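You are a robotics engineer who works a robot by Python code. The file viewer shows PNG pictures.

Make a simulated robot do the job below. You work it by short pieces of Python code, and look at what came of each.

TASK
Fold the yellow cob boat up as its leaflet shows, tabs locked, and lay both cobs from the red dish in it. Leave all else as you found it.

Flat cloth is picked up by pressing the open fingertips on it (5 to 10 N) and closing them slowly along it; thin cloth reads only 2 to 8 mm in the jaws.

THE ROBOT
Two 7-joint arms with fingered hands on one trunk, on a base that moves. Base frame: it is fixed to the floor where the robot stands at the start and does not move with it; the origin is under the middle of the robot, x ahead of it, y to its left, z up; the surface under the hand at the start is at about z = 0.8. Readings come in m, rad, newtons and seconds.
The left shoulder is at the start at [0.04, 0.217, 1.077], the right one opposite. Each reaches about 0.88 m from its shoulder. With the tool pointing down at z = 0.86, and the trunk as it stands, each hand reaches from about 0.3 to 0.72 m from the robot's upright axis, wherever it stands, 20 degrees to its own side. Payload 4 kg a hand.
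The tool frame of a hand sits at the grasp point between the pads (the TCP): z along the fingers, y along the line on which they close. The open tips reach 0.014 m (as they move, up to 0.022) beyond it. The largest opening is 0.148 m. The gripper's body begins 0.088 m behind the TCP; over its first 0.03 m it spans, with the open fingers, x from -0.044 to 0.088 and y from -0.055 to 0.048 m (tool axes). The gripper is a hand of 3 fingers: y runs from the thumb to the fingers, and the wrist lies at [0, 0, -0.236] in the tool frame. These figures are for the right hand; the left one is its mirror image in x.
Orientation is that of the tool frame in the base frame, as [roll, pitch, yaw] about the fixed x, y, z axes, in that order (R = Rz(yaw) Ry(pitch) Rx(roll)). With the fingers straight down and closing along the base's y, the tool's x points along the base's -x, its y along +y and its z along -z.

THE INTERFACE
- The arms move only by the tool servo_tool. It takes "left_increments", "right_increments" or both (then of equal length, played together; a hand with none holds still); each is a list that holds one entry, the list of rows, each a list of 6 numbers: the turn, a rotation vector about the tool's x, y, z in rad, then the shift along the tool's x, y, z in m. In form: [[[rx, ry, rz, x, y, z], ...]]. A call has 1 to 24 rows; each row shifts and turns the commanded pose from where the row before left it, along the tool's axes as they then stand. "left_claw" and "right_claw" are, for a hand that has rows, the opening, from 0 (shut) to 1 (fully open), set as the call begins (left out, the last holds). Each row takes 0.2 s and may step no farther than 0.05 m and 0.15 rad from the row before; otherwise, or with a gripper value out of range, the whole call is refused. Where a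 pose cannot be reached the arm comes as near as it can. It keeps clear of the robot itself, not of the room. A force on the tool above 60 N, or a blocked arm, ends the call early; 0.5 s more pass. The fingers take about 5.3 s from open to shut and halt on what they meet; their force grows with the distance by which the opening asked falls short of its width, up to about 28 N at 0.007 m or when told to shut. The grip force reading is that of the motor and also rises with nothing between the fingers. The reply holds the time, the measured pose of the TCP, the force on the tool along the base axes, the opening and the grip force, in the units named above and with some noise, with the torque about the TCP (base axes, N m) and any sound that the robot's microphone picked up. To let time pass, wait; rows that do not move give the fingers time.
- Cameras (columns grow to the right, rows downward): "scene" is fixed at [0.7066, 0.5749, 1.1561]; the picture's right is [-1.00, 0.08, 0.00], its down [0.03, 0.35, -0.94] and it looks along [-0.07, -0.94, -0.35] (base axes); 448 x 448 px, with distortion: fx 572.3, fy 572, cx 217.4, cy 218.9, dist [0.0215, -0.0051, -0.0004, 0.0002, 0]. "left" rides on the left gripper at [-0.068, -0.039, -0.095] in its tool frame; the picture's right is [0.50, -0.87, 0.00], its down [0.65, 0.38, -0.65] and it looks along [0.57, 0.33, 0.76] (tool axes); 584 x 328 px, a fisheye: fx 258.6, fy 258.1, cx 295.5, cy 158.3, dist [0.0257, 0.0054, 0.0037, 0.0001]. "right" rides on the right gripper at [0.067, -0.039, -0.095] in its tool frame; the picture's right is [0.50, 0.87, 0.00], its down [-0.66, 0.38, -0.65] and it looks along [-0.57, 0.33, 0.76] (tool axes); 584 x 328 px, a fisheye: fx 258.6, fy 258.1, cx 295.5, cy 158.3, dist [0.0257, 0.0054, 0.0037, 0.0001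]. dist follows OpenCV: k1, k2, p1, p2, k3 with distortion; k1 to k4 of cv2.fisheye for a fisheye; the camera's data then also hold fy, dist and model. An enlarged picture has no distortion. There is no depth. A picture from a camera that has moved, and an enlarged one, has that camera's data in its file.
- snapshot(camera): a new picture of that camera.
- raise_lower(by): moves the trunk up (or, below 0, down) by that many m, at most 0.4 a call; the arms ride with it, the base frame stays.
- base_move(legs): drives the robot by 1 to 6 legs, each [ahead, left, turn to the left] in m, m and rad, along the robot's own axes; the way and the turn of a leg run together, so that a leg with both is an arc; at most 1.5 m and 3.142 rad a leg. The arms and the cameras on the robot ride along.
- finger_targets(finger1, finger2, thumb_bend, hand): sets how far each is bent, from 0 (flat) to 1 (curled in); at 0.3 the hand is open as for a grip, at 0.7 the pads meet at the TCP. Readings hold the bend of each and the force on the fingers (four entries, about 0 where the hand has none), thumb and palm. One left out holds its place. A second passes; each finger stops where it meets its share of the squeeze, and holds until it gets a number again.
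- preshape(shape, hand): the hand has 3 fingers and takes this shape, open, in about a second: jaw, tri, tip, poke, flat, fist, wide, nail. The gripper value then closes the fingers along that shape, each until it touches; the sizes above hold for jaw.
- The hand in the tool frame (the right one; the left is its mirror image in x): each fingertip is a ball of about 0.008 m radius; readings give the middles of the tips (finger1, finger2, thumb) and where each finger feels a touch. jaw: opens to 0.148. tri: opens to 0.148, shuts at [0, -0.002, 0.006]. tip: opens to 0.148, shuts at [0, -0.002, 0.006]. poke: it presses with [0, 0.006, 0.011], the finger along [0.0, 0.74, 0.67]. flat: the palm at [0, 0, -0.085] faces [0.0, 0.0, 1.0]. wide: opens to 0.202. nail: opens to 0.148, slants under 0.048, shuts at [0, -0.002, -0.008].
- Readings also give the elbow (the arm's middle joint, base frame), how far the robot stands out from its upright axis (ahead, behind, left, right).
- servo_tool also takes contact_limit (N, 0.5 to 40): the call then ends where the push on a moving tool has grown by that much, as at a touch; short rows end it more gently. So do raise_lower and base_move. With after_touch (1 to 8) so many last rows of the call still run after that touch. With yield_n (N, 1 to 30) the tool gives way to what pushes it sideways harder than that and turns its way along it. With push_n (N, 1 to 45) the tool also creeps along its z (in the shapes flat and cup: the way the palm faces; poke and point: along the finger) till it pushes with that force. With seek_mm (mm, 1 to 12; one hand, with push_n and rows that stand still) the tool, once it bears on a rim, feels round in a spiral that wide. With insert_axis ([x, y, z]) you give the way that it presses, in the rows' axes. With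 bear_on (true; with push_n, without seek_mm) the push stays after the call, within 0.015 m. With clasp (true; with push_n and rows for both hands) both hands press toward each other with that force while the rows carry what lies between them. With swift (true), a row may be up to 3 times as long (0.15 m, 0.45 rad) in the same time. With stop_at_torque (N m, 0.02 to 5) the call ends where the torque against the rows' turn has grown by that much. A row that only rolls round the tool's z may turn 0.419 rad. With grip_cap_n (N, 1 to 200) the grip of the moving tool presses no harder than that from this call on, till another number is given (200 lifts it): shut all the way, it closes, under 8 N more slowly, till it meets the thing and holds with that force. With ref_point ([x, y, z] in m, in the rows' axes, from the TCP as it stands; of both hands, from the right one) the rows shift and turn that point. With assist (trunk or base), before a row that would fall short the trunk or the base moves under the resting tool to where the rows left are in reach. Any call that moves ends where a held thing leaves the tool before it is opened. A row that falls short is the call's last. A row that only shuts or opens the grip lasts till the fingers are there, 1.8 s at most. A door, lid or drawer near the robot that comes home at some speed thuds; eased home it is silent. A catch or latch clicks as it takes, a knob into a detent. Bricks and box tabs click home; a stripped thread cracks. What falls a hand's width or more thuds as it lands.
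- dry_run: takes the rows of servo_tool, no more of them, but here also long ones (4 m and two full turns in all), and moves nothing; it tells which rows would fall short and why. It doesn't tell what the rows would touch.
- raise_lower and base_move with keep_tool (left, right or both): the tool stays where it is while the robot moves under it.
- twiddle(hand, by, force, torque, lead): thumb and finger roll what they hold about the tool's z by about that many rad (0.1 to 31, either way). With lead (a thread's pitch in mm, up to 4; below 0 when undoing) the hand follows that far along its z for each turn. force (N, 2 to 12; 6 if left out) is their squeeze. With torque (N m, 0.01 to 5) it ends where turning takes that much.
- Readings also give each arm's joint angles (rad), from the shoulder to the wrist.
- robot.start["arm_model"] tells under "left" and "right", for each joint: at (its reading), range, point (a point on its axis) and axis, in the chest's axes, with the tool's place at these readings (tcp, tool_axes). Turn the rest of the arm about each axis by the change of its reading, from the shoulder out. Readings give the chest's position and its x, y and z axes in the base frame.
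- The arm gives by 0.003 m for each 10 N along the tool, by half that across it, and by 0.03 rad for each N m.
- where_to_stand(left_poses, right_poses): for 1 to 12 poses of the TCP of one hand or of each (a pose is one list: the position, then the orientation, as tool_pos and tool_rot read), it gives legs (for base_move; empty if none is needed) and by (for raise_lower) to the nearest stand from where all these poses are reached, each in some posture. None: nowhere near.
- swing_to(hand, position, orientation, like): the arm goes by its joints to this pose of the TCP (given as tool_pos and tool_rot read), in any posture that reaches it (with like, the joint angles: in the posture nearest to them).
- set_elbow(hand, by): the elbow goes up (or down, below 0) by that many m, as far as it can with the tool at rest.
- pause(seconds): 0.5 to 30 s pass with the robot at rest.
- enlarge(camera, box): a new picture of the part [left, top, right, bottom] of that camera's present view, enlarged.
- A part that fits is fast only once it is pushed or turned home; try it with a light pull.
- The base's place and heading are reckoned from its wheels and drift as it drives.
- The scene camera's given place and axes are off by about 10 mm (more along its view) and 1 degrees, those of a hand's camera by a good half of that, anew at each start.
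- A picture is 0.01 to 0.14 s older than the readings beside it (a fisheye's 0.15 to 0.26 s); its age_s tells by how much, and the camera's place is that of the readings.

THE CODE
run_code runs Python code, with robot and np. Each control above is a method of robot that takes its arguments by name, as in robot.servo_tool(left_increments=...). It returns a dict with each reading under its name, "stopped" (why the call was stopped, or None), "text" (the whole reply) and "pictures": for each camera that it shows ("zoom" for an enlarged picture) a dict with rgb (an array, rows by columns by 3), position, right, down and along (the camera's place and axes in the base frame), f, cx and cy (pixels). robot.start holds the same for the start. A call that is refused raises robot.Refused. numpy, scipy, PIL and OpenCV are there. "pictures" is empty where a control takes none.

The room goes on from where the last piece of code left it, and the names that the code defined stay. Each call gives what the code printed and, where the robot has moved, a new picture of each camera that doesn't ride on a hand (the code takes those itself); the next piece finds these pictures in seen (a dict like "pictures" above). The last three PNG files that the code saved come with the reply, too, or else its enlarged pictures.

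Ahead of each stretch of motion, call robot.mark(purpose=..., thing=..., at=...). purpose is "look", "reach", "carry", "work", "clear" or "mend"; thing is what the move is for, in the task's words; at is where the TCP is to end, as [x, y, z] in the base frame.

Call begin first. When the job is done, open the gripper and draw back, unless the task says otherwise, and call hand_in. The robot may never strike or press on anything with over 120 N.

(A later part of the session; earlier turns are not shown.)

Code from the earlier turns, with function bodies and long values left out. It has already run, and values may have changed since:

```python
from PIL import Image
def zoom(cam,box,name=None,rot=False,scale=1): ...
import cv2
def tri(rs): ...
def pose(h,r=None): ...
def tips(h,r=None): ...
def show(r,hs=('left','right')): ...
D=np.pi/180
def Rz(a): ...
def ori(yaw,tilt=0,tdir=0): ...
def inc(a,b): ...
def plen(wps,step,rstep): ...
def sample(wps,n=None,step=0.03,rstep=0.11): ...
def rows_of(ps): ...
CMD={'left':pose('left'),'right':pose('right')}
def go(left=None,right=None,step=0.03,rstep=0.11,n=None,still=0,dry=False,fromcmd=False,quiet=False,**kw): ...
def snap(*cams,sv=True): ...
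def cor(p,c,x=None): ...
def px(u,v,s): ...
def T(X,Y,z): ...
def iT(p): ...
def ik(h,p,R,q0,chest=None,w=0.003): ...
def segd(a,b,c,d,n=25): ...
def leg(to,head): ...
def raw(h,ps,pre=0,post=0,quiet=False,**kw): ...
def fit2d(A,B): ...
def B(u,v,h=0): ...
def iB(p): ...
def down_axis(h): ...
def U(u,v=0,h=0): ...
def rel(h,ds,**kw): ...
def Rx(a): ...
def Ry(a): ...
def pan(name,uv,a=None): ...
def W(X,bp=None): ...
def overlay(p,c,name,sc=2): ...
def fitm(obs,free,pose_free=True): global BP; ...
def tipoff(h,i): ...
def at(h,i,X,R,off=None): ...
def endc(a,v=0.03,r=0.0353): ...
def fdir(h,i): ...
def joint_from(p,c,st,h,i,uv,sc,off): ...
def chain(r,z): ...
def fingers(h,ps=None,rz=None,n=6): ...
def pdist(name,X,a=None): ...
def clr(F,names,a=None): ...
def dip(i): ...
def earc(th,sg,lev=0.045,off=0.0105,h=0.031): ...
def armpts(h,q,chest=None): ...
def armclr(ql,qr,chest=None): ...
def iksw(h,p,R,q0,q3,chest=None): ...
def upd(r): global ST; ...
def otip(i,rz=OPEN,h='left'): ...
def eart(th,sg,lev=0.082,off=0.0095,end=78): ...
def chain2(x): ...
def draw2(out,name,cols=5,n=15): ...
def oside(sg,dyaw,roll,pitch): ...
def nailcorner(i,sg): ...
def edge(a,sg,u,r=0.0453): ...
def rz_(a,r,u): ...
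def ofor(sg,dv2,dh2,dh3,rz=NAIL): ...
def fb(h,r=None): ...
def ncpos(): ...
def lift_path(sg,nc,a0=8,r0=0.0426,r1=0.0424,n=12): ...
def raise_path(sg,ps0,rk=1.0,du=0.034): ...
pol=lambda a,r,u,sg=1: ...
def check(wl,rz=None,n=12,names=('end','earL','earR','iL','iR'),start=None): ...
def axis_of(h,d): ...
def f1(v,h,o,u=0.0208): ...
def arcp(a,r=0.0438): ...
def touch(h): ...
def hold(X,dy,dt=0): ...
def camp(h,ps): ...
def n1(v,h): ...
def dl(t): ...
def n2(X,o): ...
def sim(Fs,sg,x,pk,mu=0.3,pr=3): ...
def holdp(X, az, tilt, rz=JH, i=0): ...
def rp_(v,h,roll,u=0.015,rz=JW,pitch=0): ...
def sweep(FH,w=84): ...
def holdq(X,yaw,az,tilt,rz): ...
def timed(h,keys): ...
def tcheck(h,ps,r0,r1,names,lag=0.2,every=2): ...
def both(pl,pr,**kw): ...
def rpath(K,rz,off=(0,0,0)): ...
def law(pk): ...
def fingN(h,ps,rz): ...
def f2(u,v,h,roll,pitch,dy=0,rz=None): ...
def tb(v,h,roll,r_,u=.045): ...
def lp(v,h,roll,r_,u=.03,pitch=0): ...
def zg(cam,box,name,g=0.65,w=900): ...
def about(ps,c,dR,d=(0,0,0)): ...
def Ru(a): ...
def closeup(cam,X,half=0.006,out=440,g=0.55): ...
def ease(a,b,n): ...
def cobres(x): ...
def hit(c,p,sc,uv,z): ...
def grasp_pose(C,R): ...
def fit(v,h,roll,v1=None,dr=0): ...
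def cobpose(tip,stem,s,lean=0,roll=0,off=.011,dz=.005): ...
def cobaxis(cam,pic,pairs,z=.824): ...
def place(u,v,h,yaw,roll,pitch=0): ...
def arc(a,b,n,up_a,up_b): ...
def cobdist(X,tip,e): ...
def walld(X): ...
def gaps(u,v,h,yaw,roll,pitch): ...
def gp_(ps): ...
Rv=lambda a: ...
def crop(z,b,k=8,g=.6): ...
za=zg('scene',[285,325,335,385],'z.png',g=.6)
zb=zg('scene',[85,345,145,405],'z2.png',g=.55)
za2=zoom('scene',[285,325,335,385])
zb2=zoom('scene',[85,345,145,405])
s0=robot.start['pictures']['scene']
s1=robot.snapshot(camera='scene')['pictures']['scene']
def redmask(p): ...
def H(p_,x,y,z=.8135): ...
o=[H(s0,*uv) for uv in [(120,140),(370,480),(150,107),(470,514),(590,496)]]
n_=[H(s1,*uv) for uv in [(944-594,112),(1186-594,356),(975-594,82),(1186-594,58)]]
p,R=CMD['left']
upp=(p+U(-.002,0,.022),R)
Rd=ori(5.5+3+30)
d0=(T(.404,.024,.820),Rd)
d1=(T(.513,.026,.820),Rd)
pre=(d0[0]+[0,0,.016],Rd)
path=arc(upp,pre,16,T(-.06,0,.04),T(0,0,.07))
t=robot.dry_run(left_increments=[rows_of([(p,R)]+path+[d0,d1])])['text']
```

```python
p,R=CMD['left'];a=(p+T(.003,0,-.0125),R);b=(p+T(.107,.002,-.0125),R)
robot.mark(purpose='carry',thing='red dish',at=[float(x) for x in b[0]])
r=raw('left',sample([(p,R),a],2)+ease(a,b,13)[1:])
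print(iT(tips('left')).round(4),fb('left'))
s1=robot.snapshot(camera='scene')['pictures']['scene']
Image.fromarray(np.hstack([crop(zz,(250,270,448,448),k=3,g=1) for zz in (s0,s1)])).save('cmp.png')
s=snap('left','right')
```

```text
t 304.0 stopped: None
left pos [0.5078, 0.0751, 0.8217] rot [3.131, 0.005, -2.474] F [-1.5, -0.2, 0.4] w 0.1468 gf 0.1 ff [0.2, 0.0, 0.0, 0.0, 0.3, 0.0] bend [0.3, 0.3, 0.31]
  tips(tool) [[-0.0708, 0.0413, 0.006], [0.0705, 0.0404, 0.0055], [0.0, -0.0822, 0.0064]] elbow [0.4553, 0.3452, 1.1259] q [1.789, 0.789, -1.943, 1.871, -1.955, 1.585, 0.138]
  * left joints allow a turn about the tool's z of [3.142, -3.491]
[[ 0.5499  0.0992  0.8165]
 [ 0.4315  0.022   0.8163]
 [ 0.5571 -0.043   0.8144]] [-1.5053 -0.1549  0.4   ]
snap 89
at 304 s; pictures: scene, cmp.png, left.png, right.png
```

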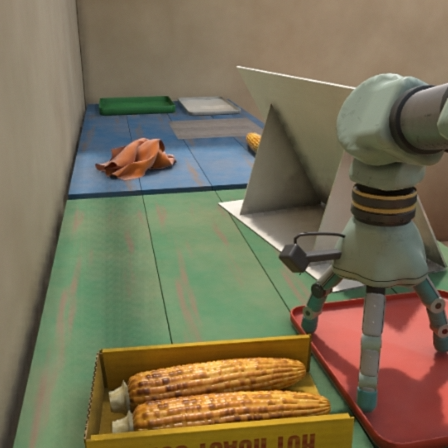

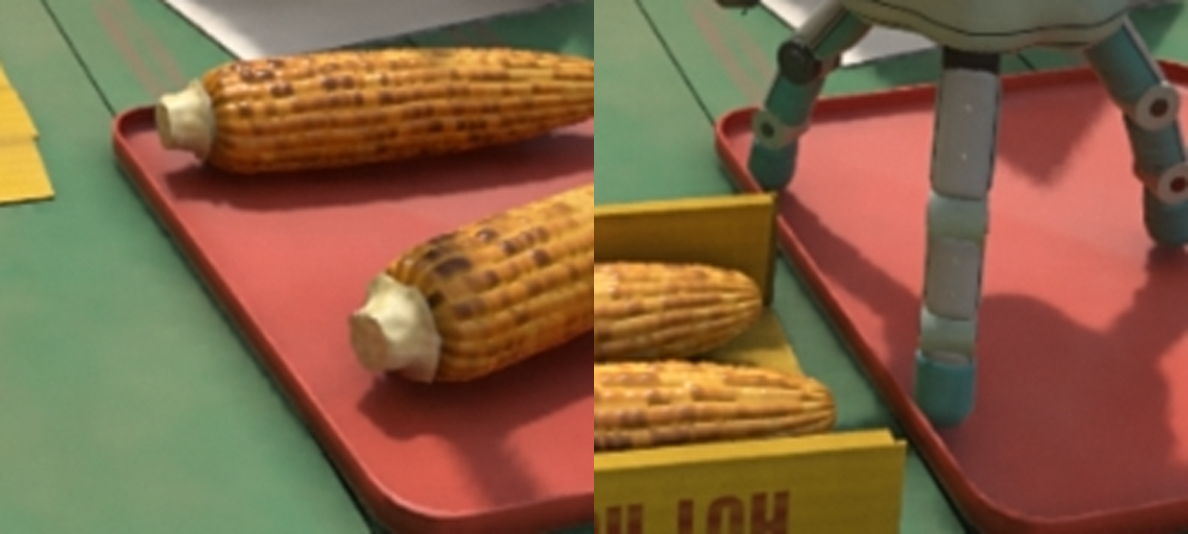

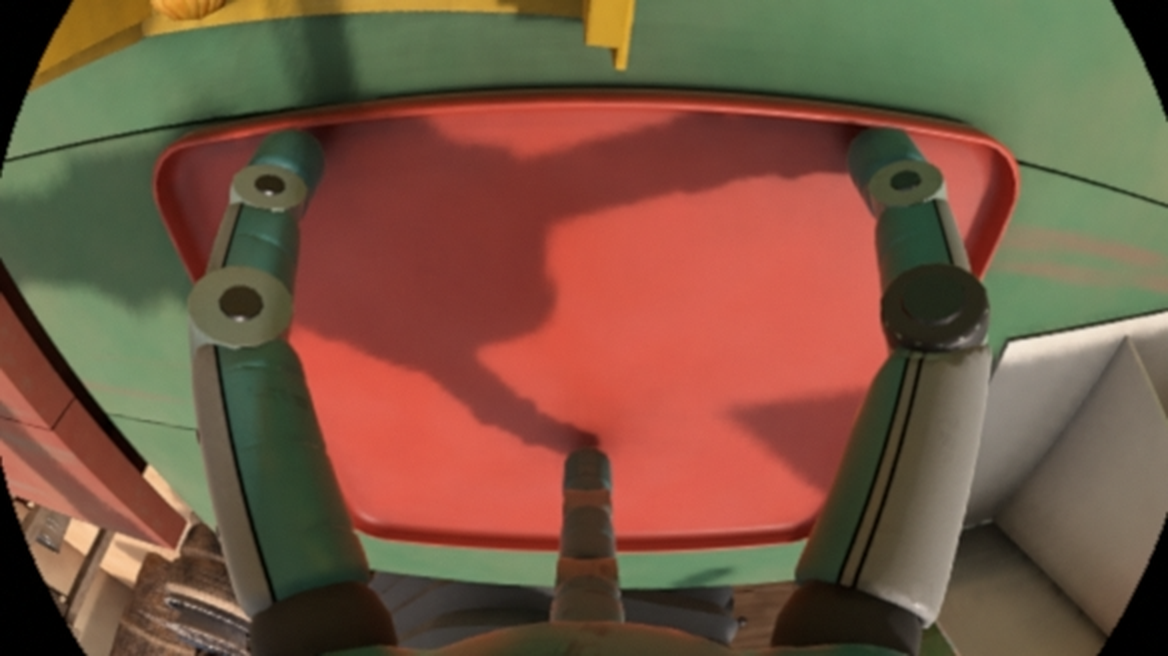

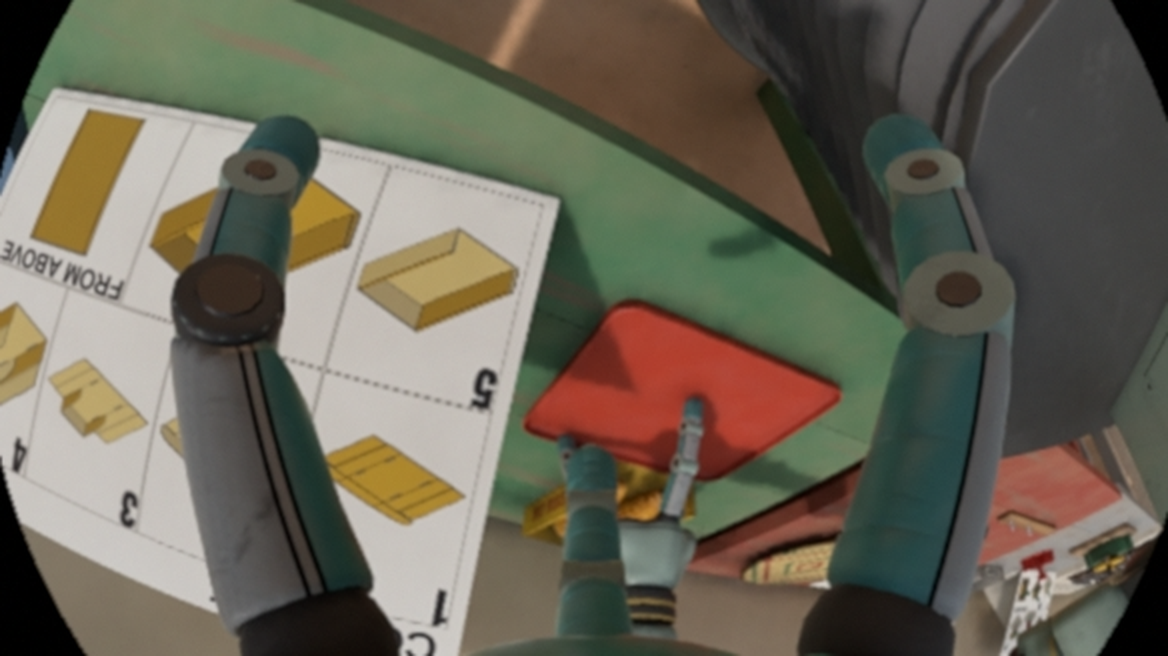

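```python
p,R=CMD['left'];end=(T(.47,.08,.98),R)
path=arc((p,R),end,11,T(-.015,0,.06),np.array([0,0,-.04]))
t=robot.dry_run(left_increments=[rows_of(path)])['text'];print(t)
if t.startswith('every row'):
    robot.mark(purpose='clear',thing='red dish',at=[float(x) for x in end[0]])
    r=raw('left',path); show(r,['right'])
s1=robot.snapshot(camera='scene')['pictures']['scene']
Image.fromarray(np.hstack([cv2.resize(np.asarray(zz['rgb']),None,fx=1.5,fy=1.5,interpolation=cv2.INTER_CUBIC) for zz in (s0,s1)])).save('cmp.png')
zz=zg('scene',[75,300,375,448],'z.png',g=.85)
zz=zoom('right',[0,30,290,328],'z2.png',rot=True,scale=1.5)
```

```text
every row is in reach
left fingertips at the last pose, as now bent (base frame): [[0.491, 0.2, 0.973], [0.38, 0.112, 0.973], [0.512, 0.06, 0.972]]
t 306.7 stopped: None
left pos [0.4622, 0.1223, 0.981] rot [3.135, 0.001, -2.467] F [0.4, -1.0, 0.4] w 0.1468 gf 0.1 ff [0.0, 0.0, 0.0, 0.0, 0.0, 0.0] bend [0.3, 0.3, 0.31]
  tips(tool) [[-0.0708, 0.0413, 0.006], [0.0705, 0.0404, 0.0055], [0.0, -0.0822, 0.0064]] elbow [0.4174, 0.3991, 1.2032] q [2.157, 0.913, -1.873, 2.021, -1.806, 1.929, 0.007]
  * left joints allow a turn about the tool's z of [2.967, -3.491]
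t 306.7 stopped: None
right pos [0.2227, -0.1818, 0.987] rot [3.139, 0.132, -3.051] F [-0.2, -0.6, 0.0] w 0.1472 gf 0.0 ff [0.0, 0.0, 0.0, 0.0, 0.0, 0.0] bend [0.29, 0.3, 0.31]
  tips(tool) [[0.0728, 0.0407, 0.0056], [-0.0711, 0.0407, 0.0061], [-0.0001, -0.0827, 0.006]] elbow [0.0884, -0.4416, 1.1678] q [1.84, 0.63, -1.288, 2.346, -1.923, 2.059, 2.084]
  * left joints allow a turn about the tool's z of [2.967, -3.491]
at 307 s; pictures: scene, cmp.png, z.png, z2.png
```

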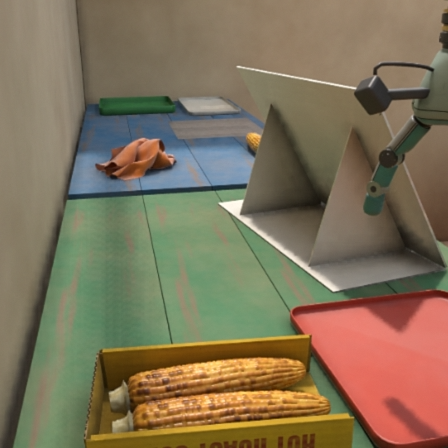

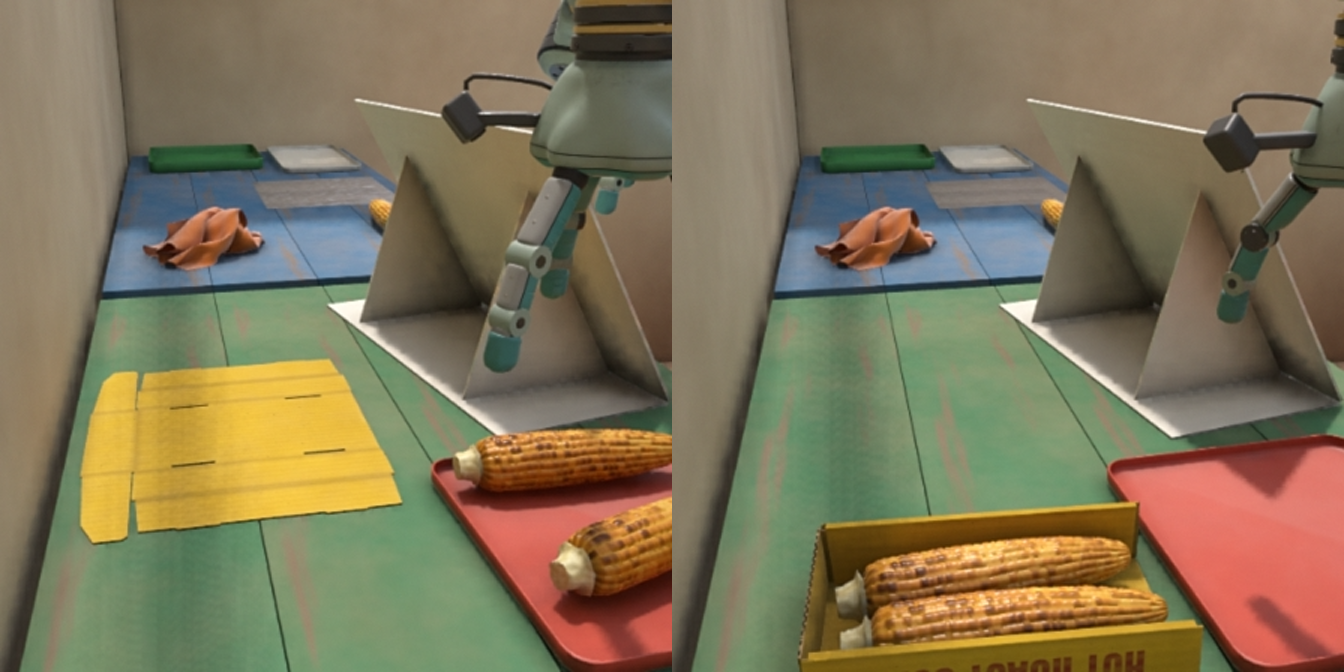

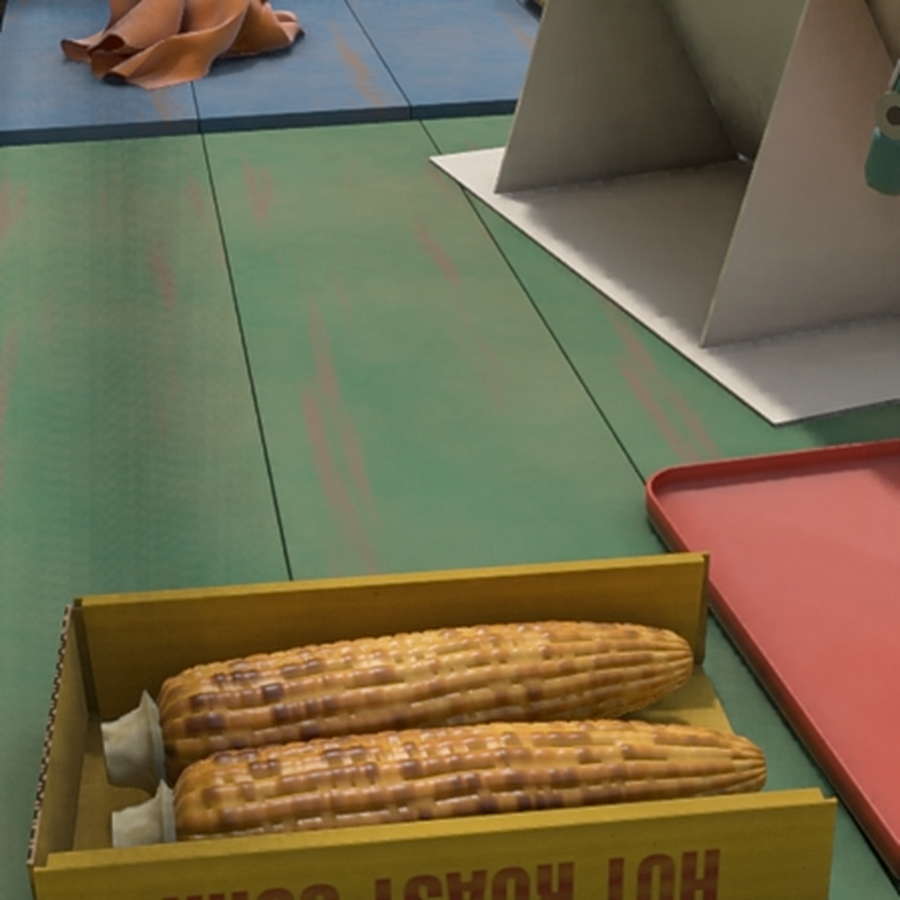

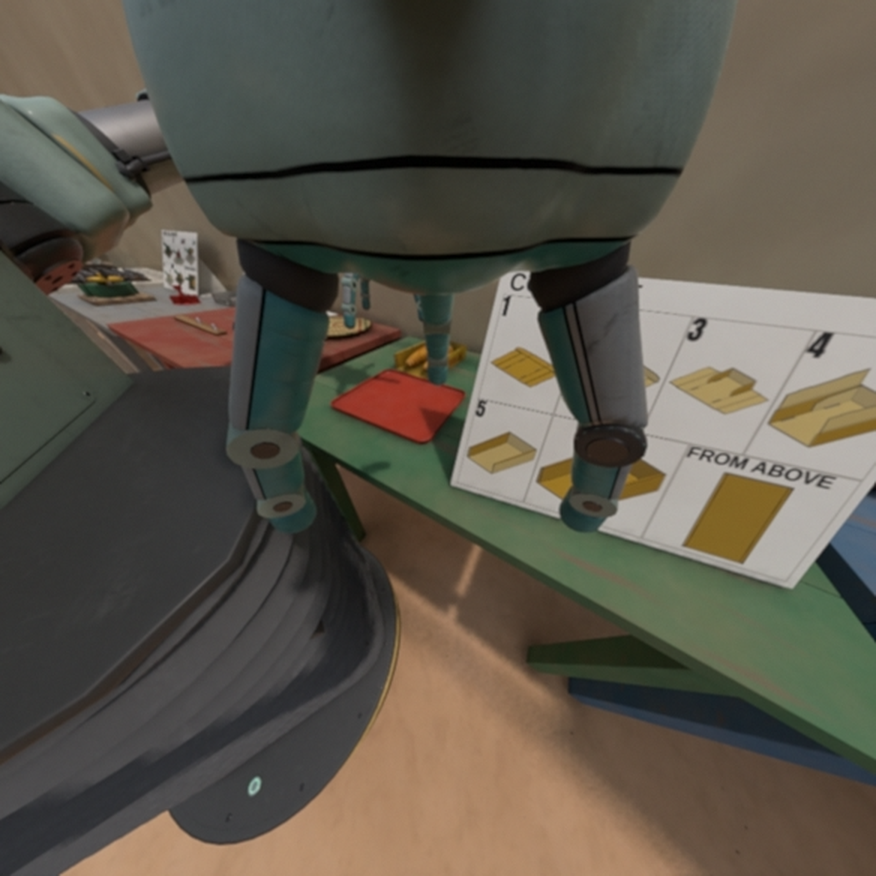

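Request:
hand_in()

```text
Handed in.
```

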